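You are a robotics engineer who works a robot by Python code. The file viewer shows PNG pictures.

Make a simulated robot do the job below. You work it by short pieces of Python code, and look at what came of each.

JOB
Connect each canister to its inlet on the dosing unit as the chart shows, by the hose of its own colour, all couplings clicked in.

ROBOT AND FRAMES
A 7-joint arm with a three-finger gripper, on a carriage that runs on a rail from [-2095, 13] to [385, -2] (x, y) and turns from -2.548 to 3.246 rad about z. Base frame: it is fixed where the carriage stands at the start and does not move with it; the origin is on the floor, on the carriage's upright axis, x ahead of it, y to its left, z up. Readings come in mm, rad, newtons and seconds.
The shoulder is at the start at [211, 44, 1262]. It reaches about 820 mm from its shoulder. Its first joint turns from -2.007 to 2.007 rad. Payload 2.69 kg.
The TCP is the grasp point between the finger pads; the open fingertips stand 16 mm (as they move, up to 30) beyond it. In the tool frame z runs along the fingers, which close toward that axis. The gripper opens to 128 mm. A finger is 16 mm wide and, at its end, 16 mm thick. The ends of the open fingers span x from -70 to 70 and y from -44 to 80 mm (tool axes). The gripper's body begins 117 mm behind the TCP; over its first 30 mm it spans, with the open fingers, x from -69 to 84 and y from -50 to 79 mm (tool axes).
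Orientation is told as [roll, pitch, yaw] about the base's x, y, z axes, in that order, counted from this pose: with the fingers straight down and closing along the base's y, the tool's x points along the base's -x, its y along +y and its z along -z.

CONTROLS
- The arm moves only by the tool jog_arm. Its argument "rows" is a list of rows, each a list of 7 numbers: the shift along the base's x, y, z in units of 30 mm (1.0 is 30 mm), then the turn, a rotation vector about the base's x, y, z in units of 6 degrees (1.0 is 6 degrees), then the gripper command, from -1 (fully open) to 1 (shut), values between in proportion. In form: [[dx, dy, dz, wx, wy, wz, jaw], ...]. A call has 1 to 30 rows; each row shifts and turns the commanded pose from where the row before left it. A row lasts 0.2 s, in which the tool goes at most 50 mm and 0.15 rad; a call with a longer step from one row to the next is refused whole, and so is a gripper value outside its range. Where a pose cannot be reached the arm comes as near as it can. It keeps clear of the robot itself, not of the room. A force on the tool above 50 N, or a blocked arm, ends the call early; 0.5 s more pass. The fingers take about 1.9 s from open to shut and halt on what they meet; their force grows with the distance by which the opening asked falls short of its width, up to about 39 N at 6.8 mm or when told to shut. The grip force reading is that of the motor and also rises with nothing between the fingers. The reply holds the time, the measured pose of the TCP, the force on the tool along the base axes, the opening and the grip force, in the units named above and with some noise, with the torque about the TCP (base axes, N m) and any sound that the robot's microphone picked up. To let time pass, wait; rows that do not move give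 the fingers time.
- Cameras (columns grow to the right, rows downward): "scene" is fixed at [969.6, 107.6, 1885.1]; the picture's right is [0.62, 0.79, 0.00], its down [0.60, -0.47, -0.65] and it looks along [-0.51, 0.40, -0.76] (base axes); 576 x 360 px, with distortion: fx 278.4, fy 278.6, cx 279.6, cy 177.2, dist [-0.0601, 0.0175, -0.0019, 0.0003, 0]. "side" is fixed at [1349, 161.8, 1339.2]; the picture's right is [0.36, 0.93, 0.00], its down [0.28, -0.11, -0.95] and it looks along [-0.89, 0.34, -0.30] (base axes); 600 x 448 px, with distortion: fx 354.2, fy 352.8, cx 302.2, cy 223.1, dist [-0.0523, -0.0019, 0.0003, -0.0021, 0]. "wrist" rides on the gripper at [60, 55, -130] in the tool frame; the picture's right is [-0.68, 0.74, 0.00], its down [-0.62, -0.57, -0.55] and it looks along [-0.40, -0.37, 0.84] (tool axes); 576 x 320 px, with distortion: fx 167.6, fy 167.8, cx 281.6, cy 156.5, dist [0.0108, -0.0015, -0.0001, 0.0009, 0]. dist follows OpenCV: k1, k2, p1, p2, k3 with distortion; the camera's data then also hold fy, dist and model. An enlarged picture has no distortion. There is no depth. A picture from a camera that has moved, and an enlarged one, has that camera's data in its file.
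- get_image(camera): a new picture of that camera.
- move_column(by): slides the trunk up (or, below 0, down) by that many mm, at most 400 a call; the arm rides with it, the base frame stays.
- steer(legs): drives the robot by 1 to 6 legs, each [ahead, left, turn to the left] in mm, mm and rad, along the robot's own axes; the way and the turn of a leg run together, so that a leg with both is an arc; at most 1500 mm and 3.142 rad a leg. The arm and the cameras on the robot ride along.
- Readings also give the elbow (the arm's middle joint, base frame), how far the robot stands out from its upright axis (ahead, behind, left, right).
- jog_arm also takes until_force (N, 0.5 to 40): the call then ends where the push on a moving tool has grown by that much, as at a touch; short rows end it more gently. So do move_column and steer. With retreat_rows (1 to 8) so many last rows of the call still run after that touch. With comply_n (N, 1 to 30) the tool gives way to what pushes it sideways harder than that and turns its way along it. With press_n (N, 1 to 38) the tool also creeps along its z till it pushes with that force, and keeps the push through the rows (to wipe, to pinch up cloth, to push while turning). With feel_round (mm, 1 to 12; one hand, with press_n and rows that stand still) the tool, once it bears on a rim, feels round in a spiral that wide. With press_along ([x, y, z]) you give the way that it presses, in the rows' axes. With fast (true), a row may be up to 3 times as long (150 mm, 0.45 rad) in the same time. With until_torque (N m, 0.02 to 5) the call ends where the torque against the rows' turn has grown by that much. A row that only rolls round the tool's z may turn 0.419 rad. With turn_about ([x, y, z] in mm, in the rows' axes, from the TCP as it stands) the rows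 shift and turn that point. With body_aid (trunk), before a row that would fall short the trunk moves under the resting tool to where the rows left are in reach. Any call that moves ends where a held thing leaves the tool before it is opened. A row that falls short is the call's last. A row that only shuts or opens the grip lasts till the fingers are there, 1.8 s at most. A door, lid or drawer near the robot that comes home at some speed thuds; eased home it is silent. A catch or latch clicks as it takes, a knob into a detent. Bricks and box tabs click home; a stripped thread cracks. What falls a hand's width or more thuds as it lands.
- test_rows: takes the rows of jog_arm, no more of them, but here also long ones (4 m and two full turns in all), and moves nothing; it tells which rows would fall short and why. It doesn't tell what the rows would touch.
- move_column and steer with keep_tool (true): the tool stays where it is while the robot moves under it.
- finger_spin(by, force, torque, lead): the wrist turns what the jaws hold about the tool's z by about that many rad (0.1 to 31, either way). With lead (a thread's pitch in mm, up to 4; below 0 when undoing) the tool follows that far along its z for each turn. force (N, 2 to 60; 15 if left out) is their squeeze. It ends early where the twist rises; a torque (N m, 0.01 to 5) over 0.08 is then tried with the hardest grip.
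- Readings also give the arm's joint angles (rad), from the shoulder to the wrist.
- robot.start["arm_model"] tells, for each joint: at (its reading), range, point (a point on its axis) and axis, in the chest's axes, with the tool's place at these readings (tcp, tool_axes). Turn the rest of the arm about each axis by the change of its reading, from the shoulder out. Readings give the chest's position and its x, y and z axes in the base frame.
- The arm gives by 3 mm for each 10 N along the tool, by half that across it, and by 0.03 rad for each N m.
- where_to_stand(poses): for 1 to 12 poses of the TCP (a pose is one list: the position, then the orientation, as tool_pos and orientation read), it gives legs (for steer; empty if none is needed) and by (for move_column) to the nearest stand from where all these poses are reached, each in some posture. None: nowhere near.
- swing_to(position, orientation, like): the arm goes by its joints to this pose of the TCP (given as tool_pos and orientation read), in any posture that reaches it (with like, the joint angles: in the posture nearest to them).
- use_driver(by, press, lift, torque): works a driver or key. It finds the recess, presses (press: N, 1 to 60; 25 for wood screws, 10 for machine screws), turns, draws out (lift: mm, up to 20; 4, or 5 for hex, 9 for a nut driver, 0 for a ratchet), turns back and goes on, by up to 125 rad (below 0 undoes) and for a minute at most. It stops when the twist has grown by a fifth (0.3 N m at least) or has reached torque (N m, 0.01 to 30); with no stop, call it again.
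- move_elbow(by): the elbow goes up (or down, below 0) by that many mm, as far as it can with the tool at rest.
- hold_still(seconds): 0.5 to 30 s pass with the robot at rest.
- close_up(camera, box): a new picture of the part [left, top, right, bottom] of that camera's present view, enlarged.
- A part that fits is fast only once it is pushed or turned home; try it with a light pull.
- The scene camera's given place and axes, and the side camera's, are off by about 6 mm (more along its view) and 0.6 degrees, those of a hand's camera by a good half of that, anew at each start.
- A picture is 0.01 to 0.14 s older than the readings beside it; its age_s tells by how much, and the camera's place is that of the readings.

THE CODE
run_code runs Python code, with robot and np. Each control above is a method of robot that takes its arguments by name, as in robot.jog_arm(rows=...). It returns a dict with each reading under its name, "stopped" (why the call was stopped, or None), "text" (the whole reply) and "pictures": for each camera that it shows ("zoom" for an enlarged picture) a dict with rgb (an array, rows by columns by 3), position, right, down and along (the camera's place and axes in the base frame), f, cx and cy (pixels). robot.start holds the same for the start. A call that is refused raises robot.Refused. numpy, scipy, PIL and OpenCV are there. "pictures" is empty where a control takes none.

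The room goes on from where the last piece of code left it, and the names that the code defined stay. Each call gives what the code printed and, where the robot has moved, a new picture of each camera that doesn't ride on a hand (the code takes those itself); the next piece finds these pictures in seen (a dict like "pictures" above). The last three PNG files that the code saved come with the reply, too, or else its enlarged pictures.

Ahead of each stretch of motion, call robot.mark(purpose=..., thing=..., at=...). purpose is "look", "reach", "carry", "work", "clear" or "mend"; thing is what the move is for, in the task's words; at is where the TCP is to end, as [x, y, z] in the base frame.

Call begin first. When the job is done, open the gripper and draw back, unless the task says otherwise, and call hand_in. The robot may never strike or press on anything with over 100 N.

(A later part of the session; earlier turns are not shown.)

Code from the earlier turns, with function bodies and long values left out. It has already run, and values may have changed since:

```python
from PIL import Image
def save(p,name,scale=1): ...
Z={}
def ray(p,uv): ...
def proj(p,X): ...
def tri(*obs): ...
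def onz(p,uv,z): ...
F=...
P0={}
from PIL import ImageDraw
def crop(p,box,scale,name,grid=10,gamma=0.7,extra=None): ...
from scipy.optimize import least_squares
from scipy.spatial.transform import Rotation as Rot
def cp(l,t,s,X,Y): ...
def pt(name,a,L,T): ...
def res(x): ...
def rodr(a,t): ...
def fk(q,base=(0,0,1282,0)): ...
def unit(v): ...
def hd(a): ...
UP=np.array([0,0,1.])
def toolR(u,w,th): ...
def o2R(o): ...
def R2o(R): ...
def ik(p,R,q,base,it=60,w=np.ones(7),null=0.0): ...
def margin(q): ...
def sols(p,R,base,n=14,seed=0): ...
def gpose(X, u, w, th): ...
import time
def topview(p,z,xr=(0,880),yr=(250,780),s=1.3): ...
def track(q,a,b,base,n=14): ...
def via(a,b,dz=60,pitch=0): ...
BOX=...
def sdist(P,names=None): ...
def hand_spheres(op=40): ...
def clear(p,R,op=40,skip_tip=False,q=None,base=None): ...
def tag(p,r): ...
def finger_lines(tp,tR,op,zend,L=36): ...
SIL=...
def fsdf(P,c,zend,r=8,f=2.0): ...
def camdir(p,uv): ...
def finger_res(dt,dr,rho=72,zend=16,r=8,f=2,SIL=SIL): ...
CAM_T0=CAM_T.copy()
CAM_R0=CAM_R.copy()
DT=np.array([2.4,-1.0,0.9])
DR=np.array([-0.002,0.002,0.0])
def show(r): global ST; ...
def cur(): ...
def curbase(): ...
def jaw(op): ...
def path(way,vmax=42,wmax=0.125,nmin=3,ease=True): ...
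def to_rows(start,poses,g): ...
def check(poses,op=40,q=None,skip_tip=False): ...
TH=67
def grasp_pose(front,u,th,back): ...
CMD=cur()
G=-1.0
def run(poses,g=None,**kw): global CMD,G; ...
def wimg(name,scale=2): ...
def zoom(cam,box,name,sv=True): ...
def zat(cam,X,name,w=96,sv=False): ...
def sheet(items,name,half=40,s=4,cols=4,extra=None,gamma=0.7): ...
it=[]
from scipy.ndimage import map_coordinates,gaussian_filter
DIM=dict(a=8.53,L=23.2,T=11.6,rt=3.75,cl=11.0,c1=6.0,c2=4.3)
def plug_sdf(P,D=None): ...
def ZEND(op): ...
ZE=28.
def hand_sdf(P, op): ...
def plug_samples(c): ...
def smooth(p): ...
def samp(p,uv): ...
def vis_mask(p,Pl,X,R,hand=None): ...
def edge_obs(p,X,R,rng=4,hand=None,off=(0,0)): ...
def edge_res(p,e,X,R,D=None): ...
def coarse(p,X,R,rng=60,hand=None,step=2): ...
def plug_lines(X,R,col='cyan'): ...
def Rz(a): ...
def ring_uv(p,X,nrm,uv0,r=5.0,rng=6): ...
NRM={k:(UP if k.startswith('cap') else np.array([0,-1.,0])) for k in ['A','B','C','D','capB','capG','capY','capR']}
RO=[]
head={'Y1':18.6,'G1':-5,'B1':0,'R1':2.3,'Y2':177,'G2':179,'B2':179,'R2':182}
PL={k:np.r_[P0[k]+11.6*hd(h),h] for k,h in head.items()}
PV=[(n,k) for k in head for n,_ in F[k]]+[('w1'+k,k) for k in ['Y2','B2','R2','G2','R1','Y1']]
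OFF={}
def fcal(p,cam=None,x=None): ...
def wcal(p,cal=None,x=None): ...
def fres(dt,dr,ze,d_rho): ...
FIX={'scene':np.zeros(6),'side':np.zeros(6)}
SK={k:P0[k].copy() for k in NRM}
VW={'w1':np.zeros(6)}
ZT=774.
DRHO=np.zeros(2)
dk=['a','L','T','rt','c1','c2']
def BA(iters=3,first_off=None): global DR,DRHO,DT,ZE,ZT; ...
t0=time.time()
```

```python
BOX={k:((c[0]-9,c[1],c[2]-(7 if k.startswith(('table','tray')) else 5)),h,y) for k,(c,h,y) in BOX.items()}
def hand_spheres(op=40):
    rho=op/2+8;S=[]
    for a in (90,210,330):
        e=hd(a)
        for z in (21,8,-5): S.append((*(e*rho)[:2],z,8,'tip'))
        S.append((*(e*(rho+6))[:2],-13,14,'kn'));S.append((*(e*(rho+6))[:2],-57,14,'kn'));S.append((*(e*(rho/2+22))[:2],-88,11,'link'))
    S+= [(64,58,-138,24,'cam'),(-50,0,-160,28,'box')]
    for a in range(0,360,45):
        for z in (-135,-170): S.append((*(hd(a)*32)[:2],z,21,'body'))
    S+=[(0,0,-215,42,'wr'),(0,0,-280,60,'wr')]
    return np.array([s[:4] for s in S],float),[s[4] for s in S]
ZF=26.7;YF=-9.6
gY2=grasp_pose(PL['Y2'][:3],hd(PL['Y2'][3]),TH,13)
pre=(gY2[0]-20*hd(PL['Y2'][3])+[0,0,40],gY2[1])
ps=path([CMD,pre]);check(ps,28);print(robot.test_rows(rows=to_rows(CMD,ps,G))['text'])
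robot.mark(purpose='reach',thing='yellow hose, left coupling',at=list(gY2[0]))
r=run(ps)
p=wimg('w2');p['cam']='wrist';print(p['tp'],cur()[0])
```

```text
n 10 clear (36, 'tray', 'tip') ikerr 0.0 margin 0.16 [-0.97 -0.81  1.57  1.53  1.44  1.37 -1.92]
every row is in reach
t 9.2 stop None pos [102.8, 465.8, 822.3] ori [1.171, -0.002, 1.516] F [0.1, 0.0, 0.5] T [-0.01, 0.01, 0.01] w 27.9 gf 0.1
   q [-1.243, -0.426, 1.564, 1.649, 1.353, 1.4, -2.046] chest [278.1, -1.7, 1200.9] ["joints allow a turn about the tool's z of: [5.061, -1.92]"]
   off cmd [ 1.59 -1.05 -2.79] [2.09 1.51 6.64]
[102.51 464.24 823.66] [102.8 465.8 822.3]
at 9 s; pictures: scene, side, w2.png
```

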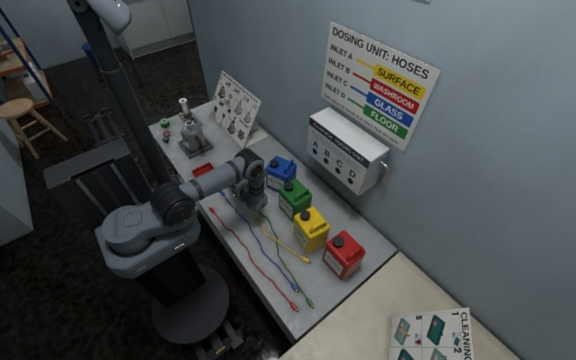

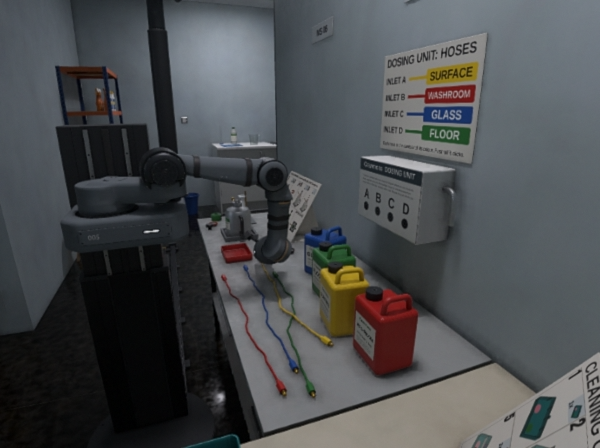

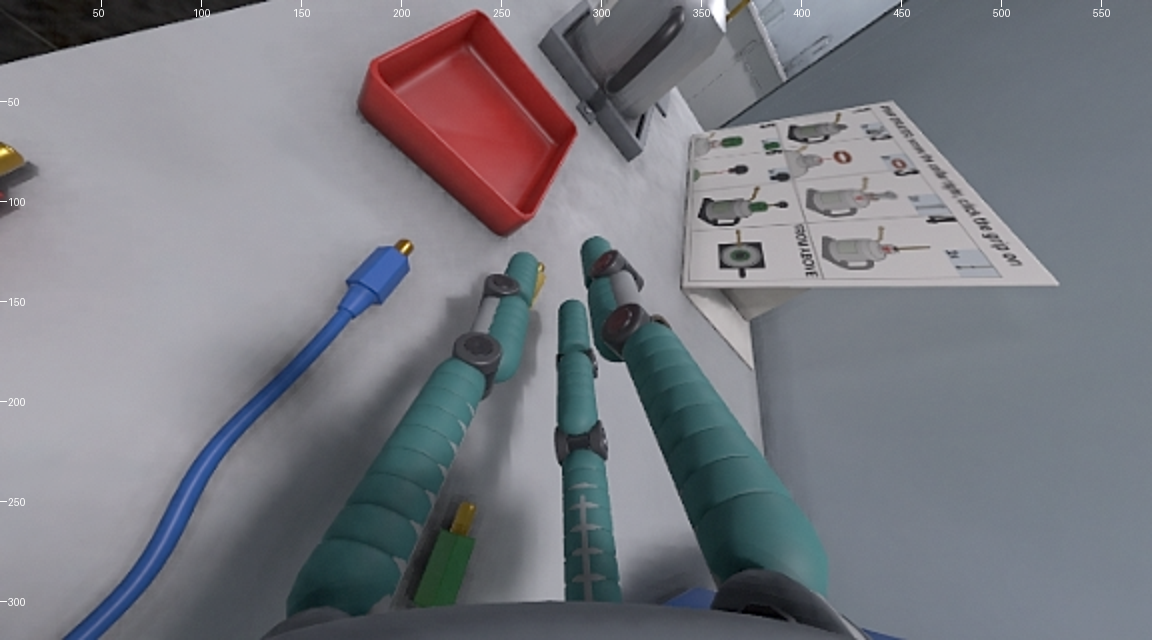

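```python
VW['w2']=np.zeros(6);OFF={}
for k in ['B2','G2','Y2']:
    zat('wrist',PL[k][:3]-8*hd(PL[k][3]),'w2'+k,w=110)
    if k!='Y2': PV.append(('w2'+k,k));OFF['w2'+k,k]=coarse(Z['w2'+k],PL[k][:3],Rz(PL[k][3]),30)
print(OFF);BA(3,OFF)
wcal(Z['w2Y2'],x=VW['w2'])
sheet([('w2'+k,PL[k][:3]-8*hd(PL[k][3])) for k in ['B2','G2','Y2']],'s1',half=130,s=2,cols=3,extra=sum([plug_lines(v[:3],Rz(v[3])) for v in PL.values()],[]))
```

```text
{('w2B2', 'B2'): array([ 6., -6.]), ('w2G2', 'G2'): array([ 6., -6.])}
rms 0.8690282231613178 2269
rms 0.8826301547160145 2266
rms 0.618462005245645 2248
{'scene': array([ 0.52, -1.15, -5.58,  1.79,  4.73,  8.22]), 'side': array([ 2.01, -3.46, -0.4 ,  0.9 ,  0.1 ,  2.27])} 
DT [ 2.04 -0.07 -1.36] DR [-0.32  7.31  2.62] ZT 765.86+-1.07 ZE 29.584966370173397 [ 0.35 -0.05] {'a': 8.8, 'L': 23.92, 'T': 11.9, 'rt': 4.0, 'cl': 11.0, 'c1': 6.35, 'c2': 4.22} {'w1': array([-0.42,  0.1 ,  0.19, -0.62, -0.75, -1.05]), 'w2': array([ 0.35, -0.03, -0.14, -0.62,  0.33,  1.15])}
B1 [711.22 384.74 765.86  -0.14]
B2 [ 99.6  397.35 765.86 178.96]
G1 [793.33 393.91 765.86  -5.03]
G2 [194.99 486.34 765.86 181.21]
R1 [767.52 336.97 765.86   2.91]
R2 [156.76 304.42 765.86 183.01]
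Y1 [649.84 501.08 765.86  17.84]
Y2 [ 46.49 470.07 765.86 176.35]
A [ 370.55  755.54 1044.08]
B [ 440.68  755.15 1044.11]
C [ 510.84  754.57 1044.14]
D [ 580.87  754.2  1043.93]
capB [229.17 639.93 934.65]
capG [381.57 606.91 934.59]
capY [539.81 565.33 934.53]
capR [707.19 587.32 934.42]
[('b1', 'A', array([-0.1,  0.2])), ('c1', 'A', array([ 0. , -0.1])), ('b1', 'B', array([0. , 0.1])), ('c1', 'B', array([-0.1, -0. ])), ('b1', 'C', array([0. , 0.1])), ('c1', 'C', array([-0. , -0.1])), ('b1', 'D', array([-0.2, -0.2])), ('c1', 'D', array([0.4, 0. ])), ('d3', 'capB', array([ 0.2, -0.1])), ('d1', 'capB', array([ 0.2, -0.2])), ('d3', 'capG', array([0.2, 0.1])), ('d1', 'capG', array([-0.2,  0. ])), ('d3', 'capY', array([ 0.1, -0.1])), ('d2', 'capY', array([-0.1,  0.1])), ('d3', 'capR', array([-0.1, -0.2])), ('d2', 'capR', array([0.1, 0.1])), ('w1capB', 'capB', array([-0.3, -0.2])), ('w1A', 'A', array([0., 0.]))]
at 9 s; pictures: s1.png
```

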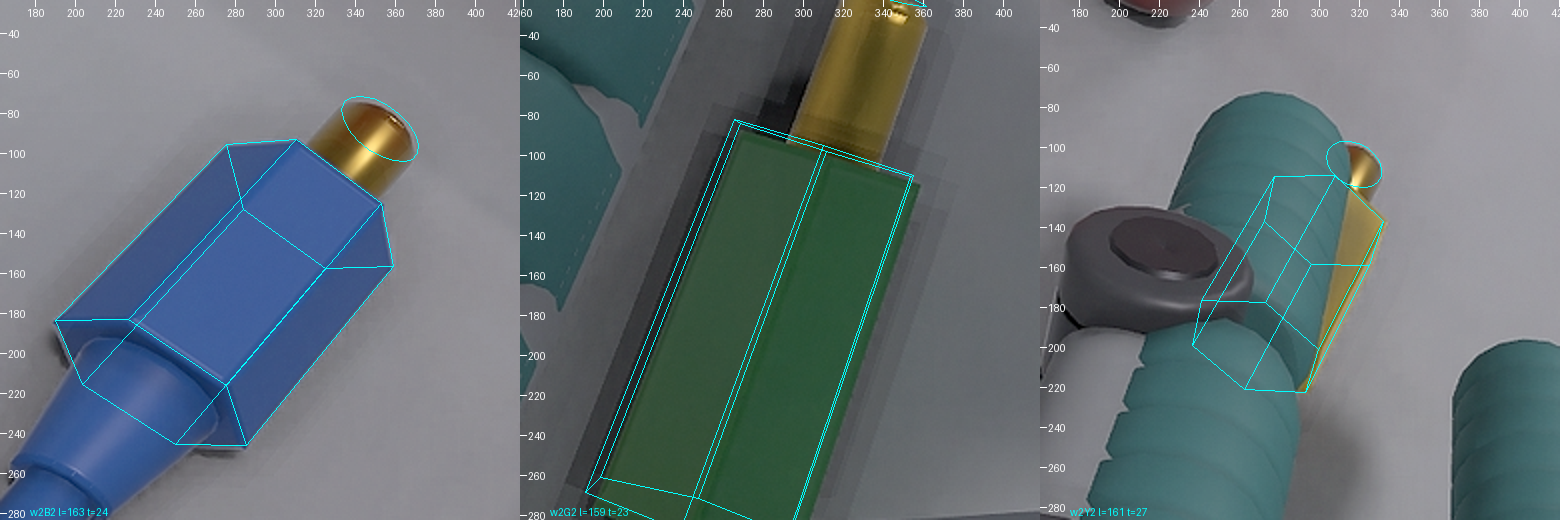

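```python
def wpose():
    p=wcal(robot.get_image(camera='wrist')['pictures']['wrist']);return p['tp'],p['tR']
def est():
    a=wpose();b=cur()
    return a[0],a[1]
def tocmd(t,m=None):
    """commanded pose that brings the real tool to t, from the present offset"""
    m=m or est();return (CMD[0]+t[0]-m[0],t[1]@m[1].T@CMD[1])
TAB=ZT-DIM['a']*np.cos(np.pi/6)
def table_pose(k,th,back,op,dz=0,yaw=0):
    u=hd(PL[k][3]+yaw);R=toolR(u,UP,th);c=PL[k][:3]-hd(PL[k][3])*back
    c=np.array([c[0],c[1],TAB+6*np.sin(np.radians(th))+2+dz])
    return c-R@np.array([0,-(op/2+8)/2,ZE-2]),R
m=(Z['w2B2']['tp'],Z['w2B2']['tR'])
t=table_pose('Y2',TH,12.5,28,dz=3.5);print(t[0],m[0],clear(*t,28,True))
t=tocmd(t,m)
ps=path([CMD,(t[0]+[2,0,14],t[1]),t],vmax=14,nmin=5)
r=run(ps)
VW['w3']=np.zeros(6)
zat('wrist',PL['Y2'][:3]-8*hd(PL['Y2'][3]),'w3Y2');p=Z['w3Y2'];print(p['tp'],table_pose('Y2',TH,12.5,28)[0])
crop(p,(0,0,576,320),2,'s1',grid=50,extra=plug_lines(PL['Y2'][:3],Rz(PL['Y2'][3])))
```

```text
[ 80.02 467.93 790.16] [102.86 464.21 823.53] [(33, 'table', 'body'), (63, 'cB', 'box'), (63, 'cG', 'wr')]
t 10.8 stop None pos [79.5, 470.3, 790.6] ori [1.171, -0.002, 1.505] F [0.7, 0.8, -0.4] T [-0.01, -0.03, 0.01] w 27.9 gf 0.0
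   q [-1.299, -0.417, 1.682, 1.497, 1.4, 1.395, -2.011] chest [278.2, -1.8, 1200.9] ["joints allow a turn about the tool's z of: [5.061, -1.047]"]
   off cmd [ 1.13 -0.27 -1.13] [3.28 3.68 4.47]
[ 78.43 469.27 788.58] [ 80.02 467.93 786.66]
at 11 s; pictures: scene, side, s1.png
```

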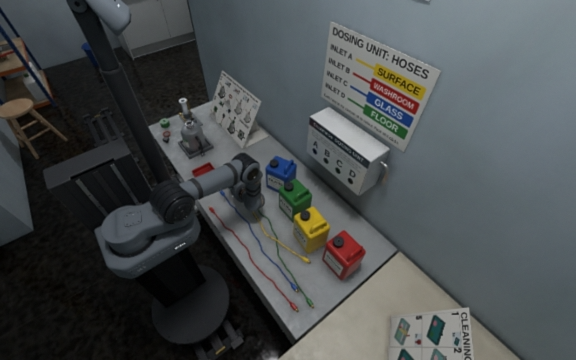

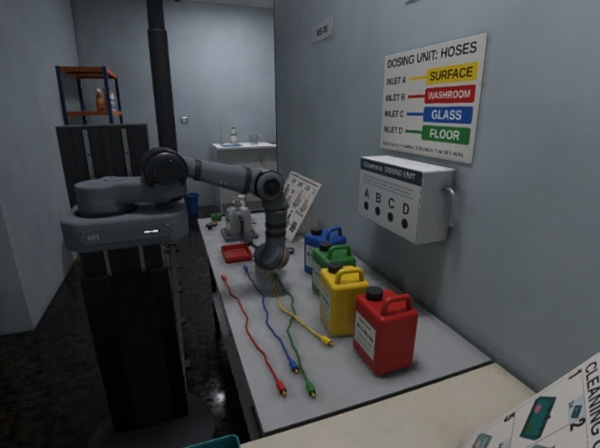

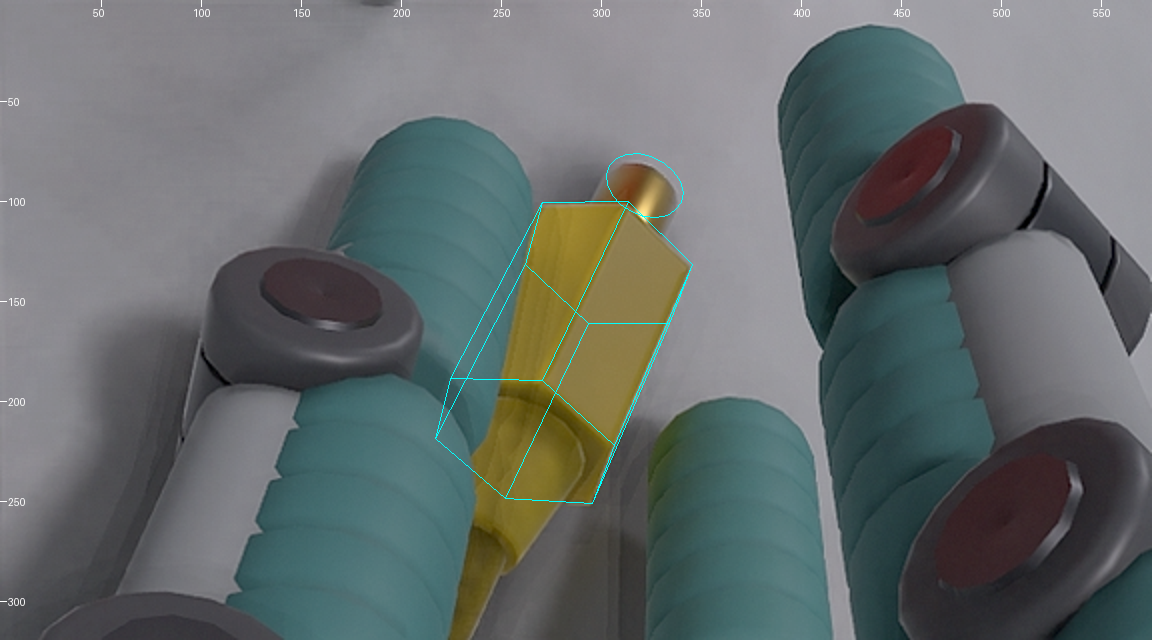

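```python
t=tocmd(table_pose('Y2',TH,12.5,28))
ps=[((CMD[0]+t[0])/2,t[1]),t]+[(t[0]-[0,0,0.8*i],t[1]) for i in range(1,7)]
r=run(ps,until_force=3)
print(est()[0],table_pose('Y2',TH,12.5,28)[0])
zat('wrist',PL['Y2'][:3]-8*hd(PL['Y2'][3]),'w4Y2');p=Z['w4Y2']
crop(p,(0,0,576,320),2,'s1',grid=50,extra=plug_lines(PL['Y2'][:3],Rz(PL['Y2'][3])))
```

```text
t 12.3 stop stopped in row 5: the force on the tool changed by as much as was asked; the commanded pose now lies on the row's line, as far along as the tool got pos [80.2, 469.4, 788.6] ori [1.162, 0.004, 1.504] F [-0.1, -0.3, 0.6] T [-0.01, 0.0, 0.02] w 27.9 gf 0.1
   q [-1.299, -0.417, 1.681, 1.503, 1.403, 1.386, -2.005] chest [278.2, -1.8, 1200.9] ["joints allow a turn about the tool's z of: [5.061, -1.047]", "stopped in row 5: the force on the tool changed by as much as was asked; the commanded pose now lies on the row's line, as far along as the tool got"]
   off cmd [0.24 0.16 3.6 ] [-2.81 -1.93  1.18]
[ 79.66 469.72 787.53] [ 80.02 467.93 786.66]
at 12 s; pictures: scene, side, s1.png
```

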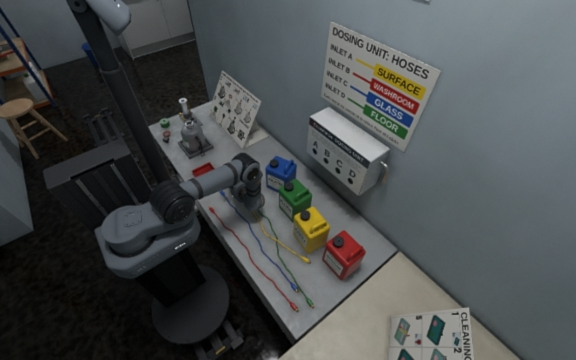

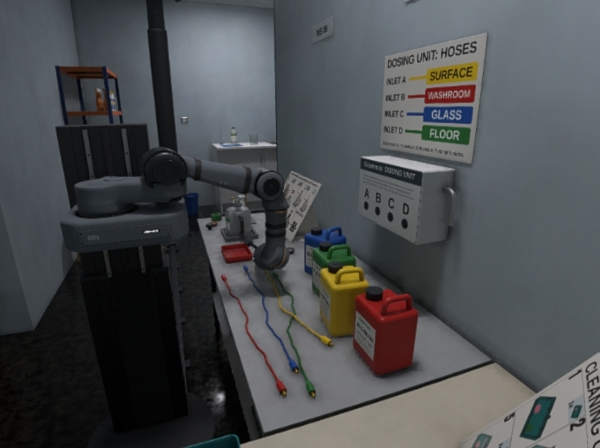

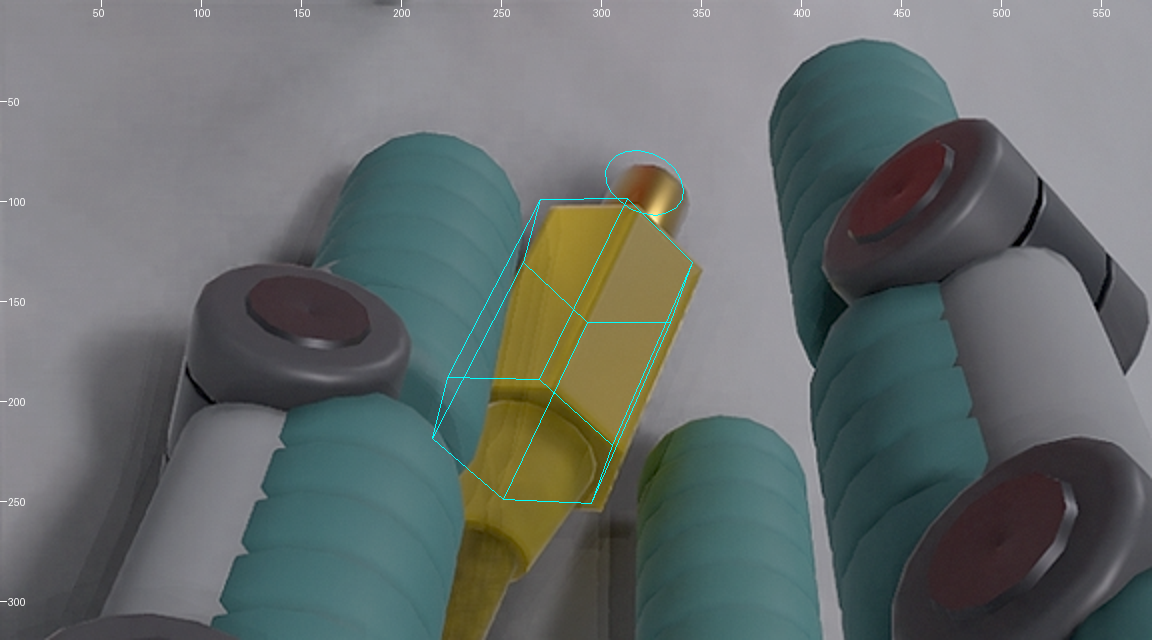

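```python
c=CMD
ps=[(c[0]+[0,-0.3,-0.8],c[1]),(c[0]+[0,-0.6,-1.6],c[1])]+[(c[0]+[0,-0.6,-1.6],c[1])]*3
r=run(ps,jaw(12))
zat('wrist',PL['Y2'][:3]-8*hd(PL['Y2'][3]),'w5Y2');p=Z['w5Y2']
crop(p,(0,0,576,320),2,'s1',grid=50,extra=plug_lines(PL['Y2'][:3],Rz(PL['Y2'][3])))
```

```text
t 18.3 stop None pos [80.8, 468.0, 788.9] ori [1.166, 0.004, 1.503] F [-0.9, -0.3, 2.2] T [-0.02, 0.02, -0.04] w 20.0 gf 31.8
   q [-1.297, -0.417, 1.688, 1.499, 1.403, 1.389, -2.011] chest [278.3, -2.0, 1200.9] ['mean force: [-0.06, -0.13, 2.04]', "joints allow a turn about the tool's z of: [5.061, -1.047]"]
   off cmd [ 0.6 -0.8  1.9] [ 0.27  3.99 -1.02]
at 18 s; pictures: scene, side, s1.png
```

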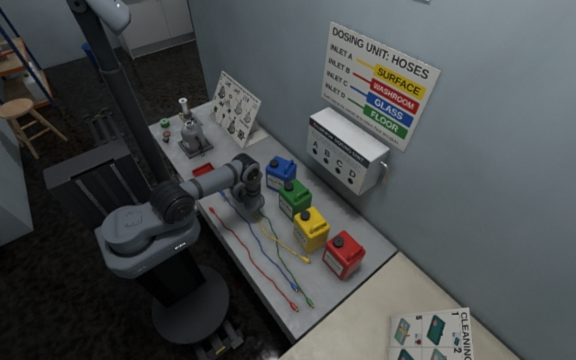

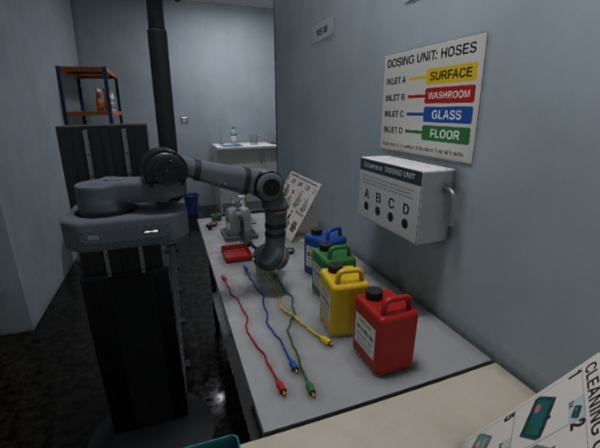

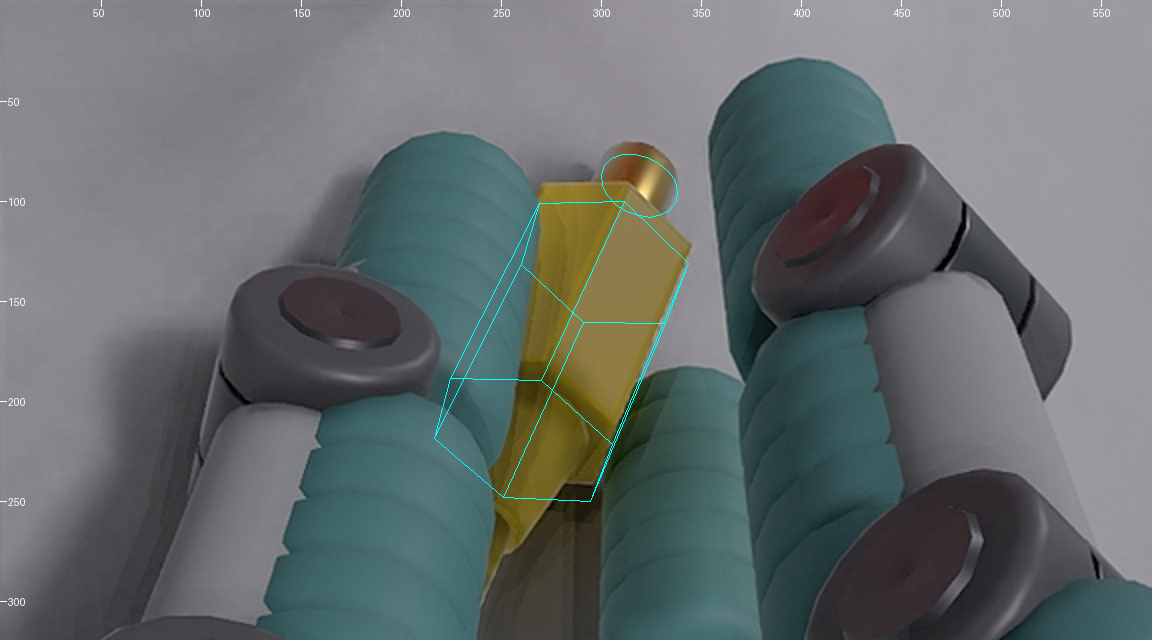

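```python
def toolcam(p):
    """the picture with its camera in the tool frame"""
    q=dict(p);q['position']=CAM_T0+DT;q['right'],q['down'],q['along']=(Rot.from_rotvec(DR).as_matrix()@CAM_R0).T;q['tp']=np.zeros(3);q['tR']=np.eye(3);return q
def nominal_hold(th=TH,back=13):
    t=np.radians(th);u=np.array([0,np.cos(t),np.sin(t)]);w=np.array([0,np.sin(t),-np.cos(t)])
    return np.array([0,-9.5,ZE-2.5])+u*back,np.stack([u,np.cross(w,u),w],1)
def describe(H):
    X,R=H;u=R[:,0];s=(ZE-2.5-X[2])/u[2];c=X+u*s
    w0=unit(np.cross(u,[1,0,0]))*-1;w0*=np.sign(w0[1])
    roll=np.degrees(np.arctan2(np.cross(w0,R[:,2])@u,w0@R[:,2]))
    print('hold: front',X,'tilt %.1f skew %.1f roll %.1f'%(np.degrees(np.arctan2(u[2],u[1])),np.degrees(np.arcsin(u[0])),roll),'ahead of fingers %.1f'%-s,'axis at fingers',c[:2])
def inhand(name,H0,show_=True,rolls=(0,),extra_views=(),rng0=24):
    p=toolcam(Z[name]);best=None
    for ro in rolls:
        X,R=H0[0].copy(),H0[1]@rodr([1,0,0],np.radians(ro));off=coarse(p,X,R,rng0)
        for it,rng in enumerate((7,5,4,3,2.5)):
            e=edge_obs(p,X,R,rng,off=off if it==0 else (0,0));Pl=e['f'](DIM)[0][e['m']]
            def fn(x):
                X2=X+x[:3];R2=Rot.from_rotvec(x[3:]/20).as_matrix()@R;u=R2[:,0];c=X2+u*(ZE-5-X2[2])/u[2]
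                return np.r_[((proj(p,Pl@R2.T+X2)-e['uv'])*e['n']).sum(1)*e['w']/1.0,c[0]/0.15,x[3:]*0.3]
            s=least_squares(fn,np.zeros(6),loss='cauchy' if it>0 else 'soft_l1');X=X+s.x[:3];R=Rot.from_rotvec(s.x[3:]/20).as_matrix()@R
        sc=(np.abs(s.fun[:-4])<0.6).sum()
        if best is None or sc>best[0]: best=(sc,X,R,len(s.fun),np.sqrt(np.diag(np.linalg.inv(s.jac.T@s.jac)))*[1,1,1,2.9,2.9,2.9])
    sc,X,R,n,sd=best;print('inliers',sc,'of',n,'sd',sd);describe((X,R))
    if show_: crop(p,(100,0,480,320),3,'s1',grid=50,extra=plug_lines(X,R))
    return X,R
H=inhand('w5Y2',nominal_hold(67,14))
```

```text
inliers 49 of 60 sd [0.14 0.13 0.38 0.3  0.27 0.46]
hold: front [ 0.04 -5.41 39.82] tilt 67.0 skew 0.2 roll 2.5 ahead of fingers 13.8 axis at fingers [ -0.  -10.8]
at 18 s; pictures: s1.png
```

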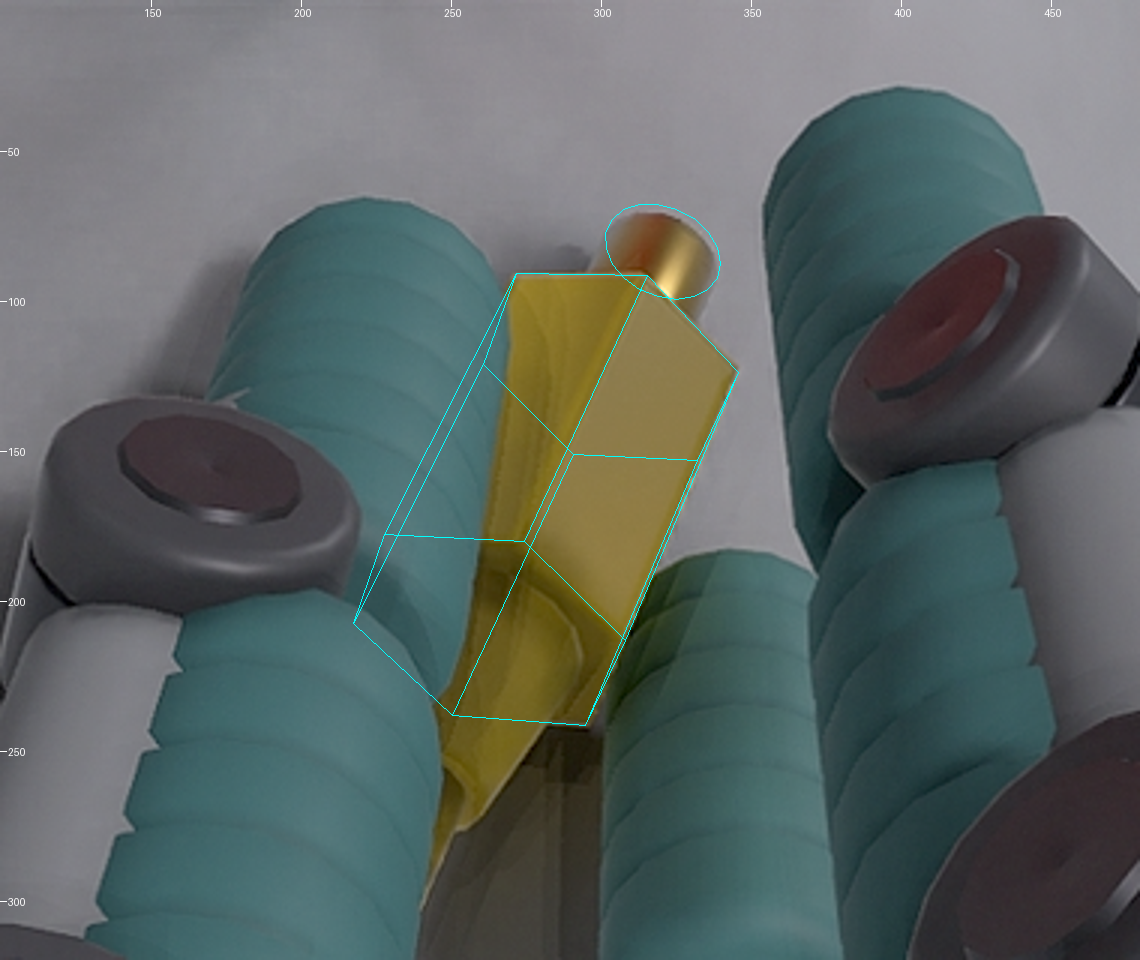

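```python
def plugR(u,w): return np.stack([u,np.cross(w,u),w],1)
def hold_axes(H):
    u=H[1][:,0];w=unit(np.cross(u,[1,0,0]));w*=np.sign(w[1]);return plugR(u,w)
def pose_for(H,front,u,w):
    """tool pose that puts the held plug's front face at front, along u, with the hand on side w"""
    R=plugR(u,unit(w-u*(w@u)))@hold_axes(H).T;return np.array(front,float)-R@H[0],R
def pitched(h,a): a=np.radians(a);return hd(h)*np.cos(a)-UP*np.sin(a),hd(h)*np.sin(a)+UP*np.cos(a)
capT=pose_for(H,SK['capY'],-UP,hd(177))
robot.mark(purpose='carry',thing='yellow hose coupling to the yellow canister',at=list(capT[0]))
w1_=(CMD[0]+[0,-3,45],CMD[1]);w2_=pose_for(H,[45,425,985],*pitched(182,40))
ps=path([CMD,w1_,w2_],vmax=30,wmax=0.1);check(ps,20,skip_tip=True);print(robot.test_rows(rows=to_rows(CMD,ps,G))['text'])
r=run(ps)
def handzoom(name): return zoom('wrist',[229,100,325,153],name,False)
def handzoom(name): return zoom('wrist',[228,102,324,155],name,False)
zoom('wrist',[222,105,330,165],'w6',False);H=inhand('w6',H)
zoom('scene',[190,130,380,320],'s2');zoom('side',[200,180,440,420],'s3')
```

```text
n 12 clear (40, 'table', 'body') ikerr 0.0 margin 0.46 [-1.44 -0.69  0.47  2.05  0.71  0.62 -0.37]
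every row is in reach
t 21.5 stop None pos [58.8, 425.0, 1022.2] ori [0.478, -0.004, 1.604] F [0.0, 0.4, -0.7] T [-0.01, 0.01, 0.0] w 20.0 gf 32.0
   q [-1.641, -0.403, 0.428, 2.136, 0.75, 0.639, -0.513] chest [278.1, -1.7, 1200.9] ["joints allow a turn about the tool's z of: [3.665, -2.967]"]
   off cmd [ 0.52 -0.39 -0.72] [1.78 5.99 0.73]
inliers 47 of 64 sd [0.14 0.14 0.4  0.38 0.31 0.56]
hold: front [ 0.07 -5.13 39.65] tilt 66.1 skew 0.2 roll 1.1 ahead of fingers 13.7 axis at fingers [  0.03 -10.69]
at 23 s; pictures: scene, side, s1.png, s2.png, s3.png
```

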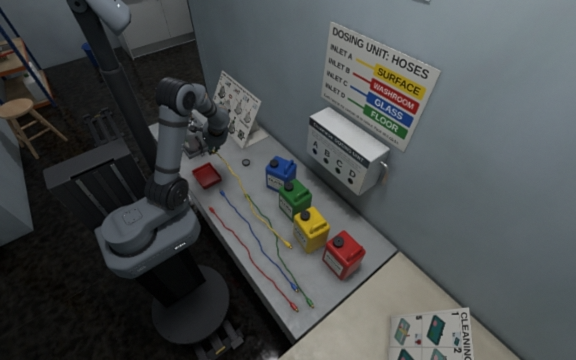

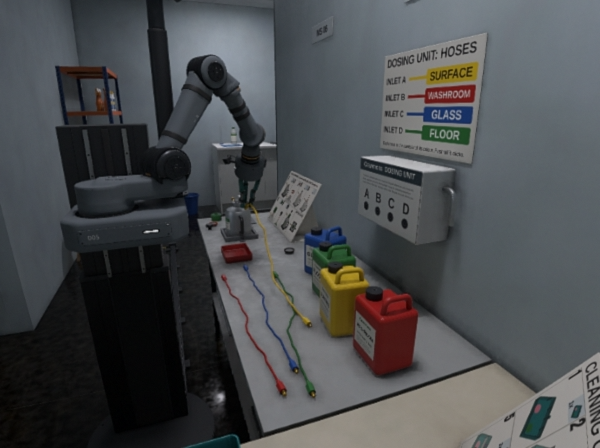

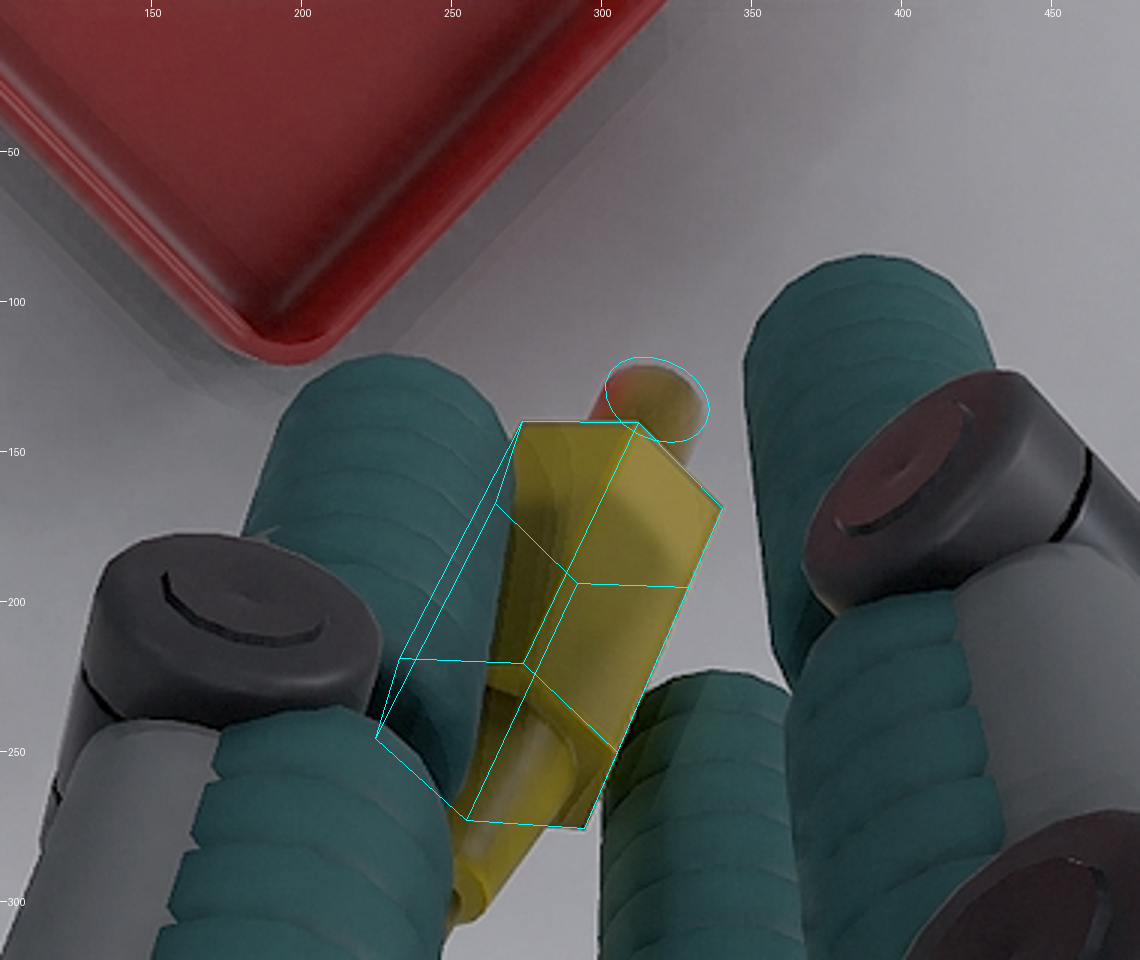

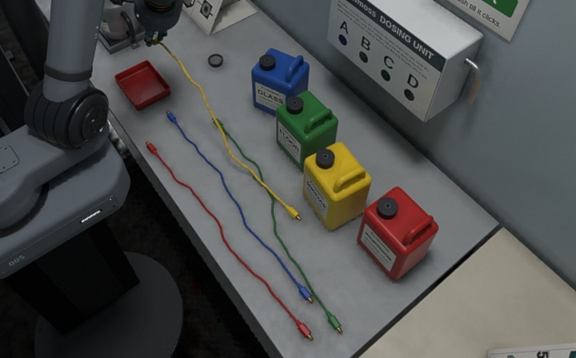

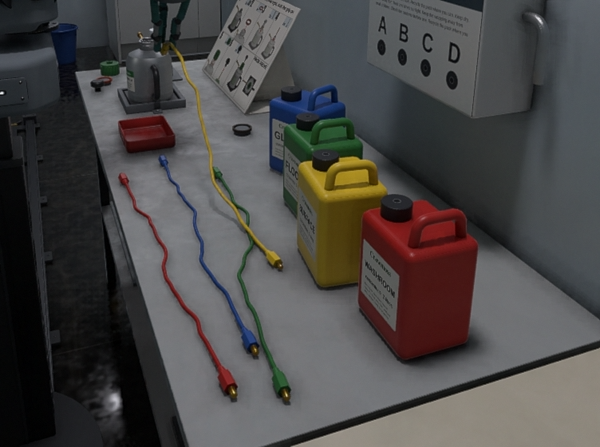

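```python
print('Y1',tri(('s2',(292,213)),('s3',(273,258))))
wa=pose_for(H,[300,450,1000],*pitched(178,68))
wb=pose_for(H,[500,525,990],*pitched(177,87))
wc=pose_for(H,SK['capY']+[0,0,27],-UP,hd(177))
ps=path([CMD,wa,wb,wc],vmax=30,wmax=0.1);check(ps,20);print(robot.test_rows(rows=to_rows(CMD,ps,G))['text'])
r=run(ps)
zoom('wrist',[222,105,330,165],'w7',False);H=inhand('w7',H)
zoom('scene',[190,130,380,320],'s2');zoom('side',[200,180,440,420],'s3')
```

```text
Y1 (array([537.06, 479.94, 768.72]), [0.5, 0.5])
n 19 clear (41, 'cY', 'tip') ikerr 0.0 margin 0.36 [-1.07 -0.51  0.81  1.44 -0.82  1.14  0.07]
every row is in reach
t 28.9 stop None pos [520.1, 566.6, 995.5] ori [-0.414, -0.004, 1.522] F [0.7, 0.0, -0.3] T [0.06, 0.01, -0.01] w 20.0 gf 32.3
   q [-1.417, -0.049, 0.771, 1.541, -0.826, 1.028, 0.035] chest [278.2, -1.8, 1201.2] ["joints allow a turn about the tool's z of: [2.967, -2.967]"]
   off cmd [ 0.99  0.22 -0.22] [1.16 2.28 3.57]
inliers 54 of 66 sd [0.16 0.15 0.43 0.31 0.3  0.51]
hold: front [ 0.16 -4.89 39.27] tilt 65.2 skew 0.4 roll 0.6 ahead of fingers 13.4 axis at fingers [  0.07 -10.53]
at 30 s; pictures: scene, side, s1.png, s2.png, s3.png
```

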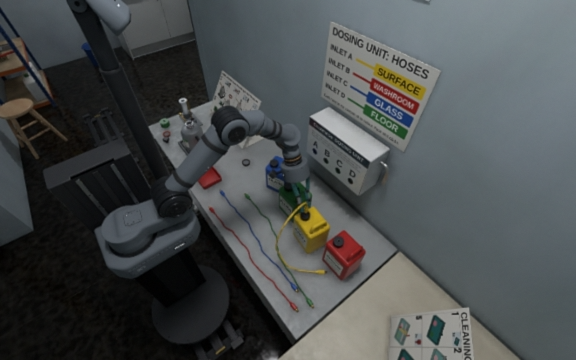

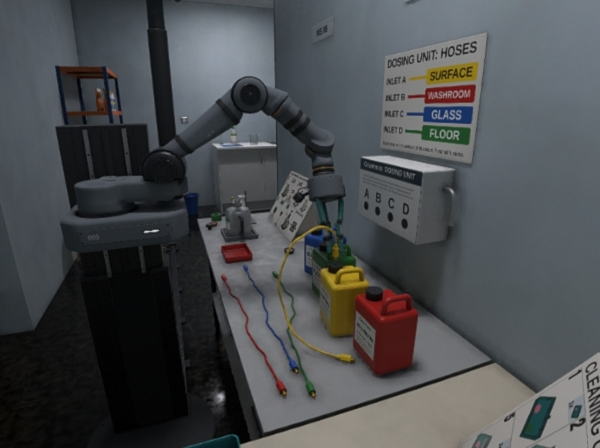

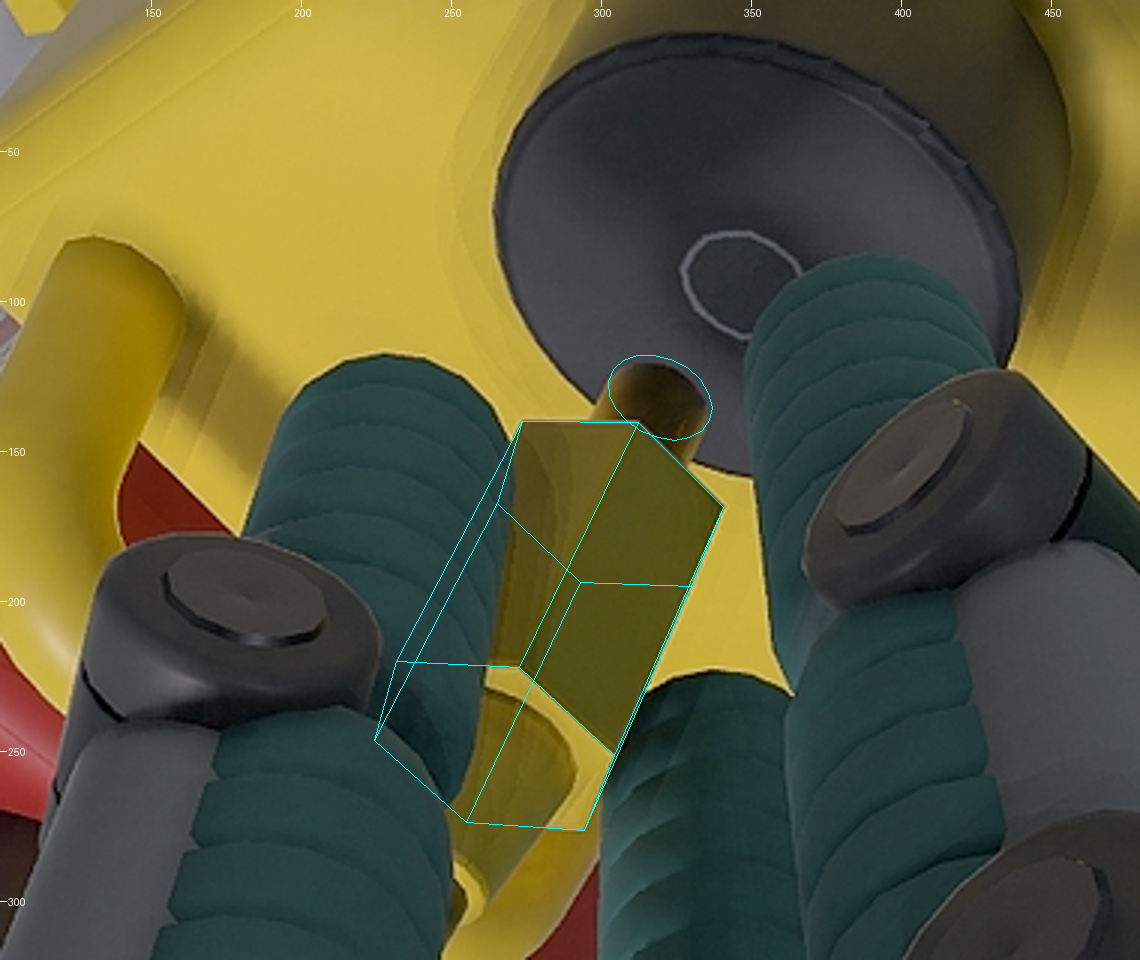

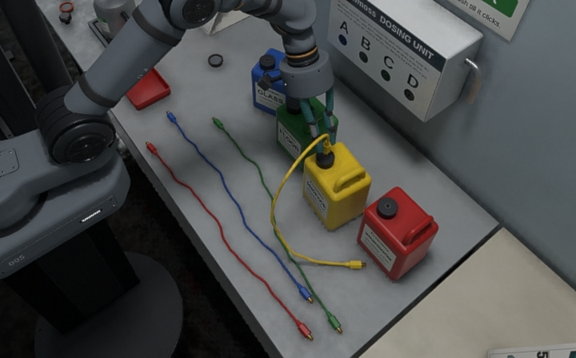

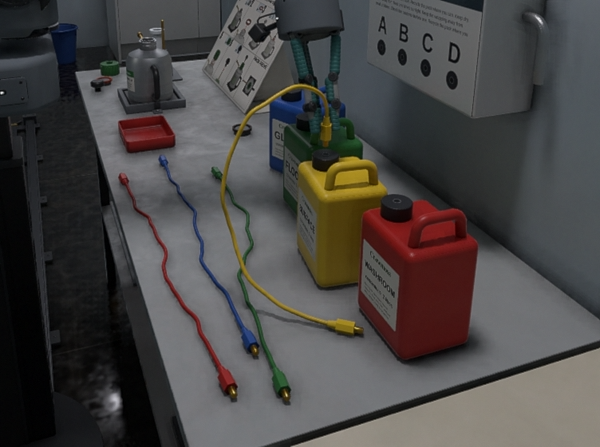

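```python
zoom('scene',[255,185,351,290],'e1',False);zoom('side',[260,215,400,375],'e2',False)
crop('e1',(100,0,480,358),3,'s1',grid=20);crop('e2',(100,0,500,447),2,'s2',grid=20)
zat('side',SK['capY']+[0,0,25],'e3',w=100);zat('scene',SK['capY']+[0,0,25],'e4',w=96)
tp,tR=est();Xw=tp+tR@H[0];Rw=tR@H[1]
sheet([('e3',SK['capY']+[0,0,25]),('e4',SK['capY']+[0,0,25])],'s3',half=80,s=4,extra=plug_lines(Xw,Rw))
print(Xw,Rw[:,0])
```

```text
[542.66 564.05 959.95] [-0.02 -0.   -1.  ]
at 33 s; pictures: s1.png, s2.png, s3.png
```

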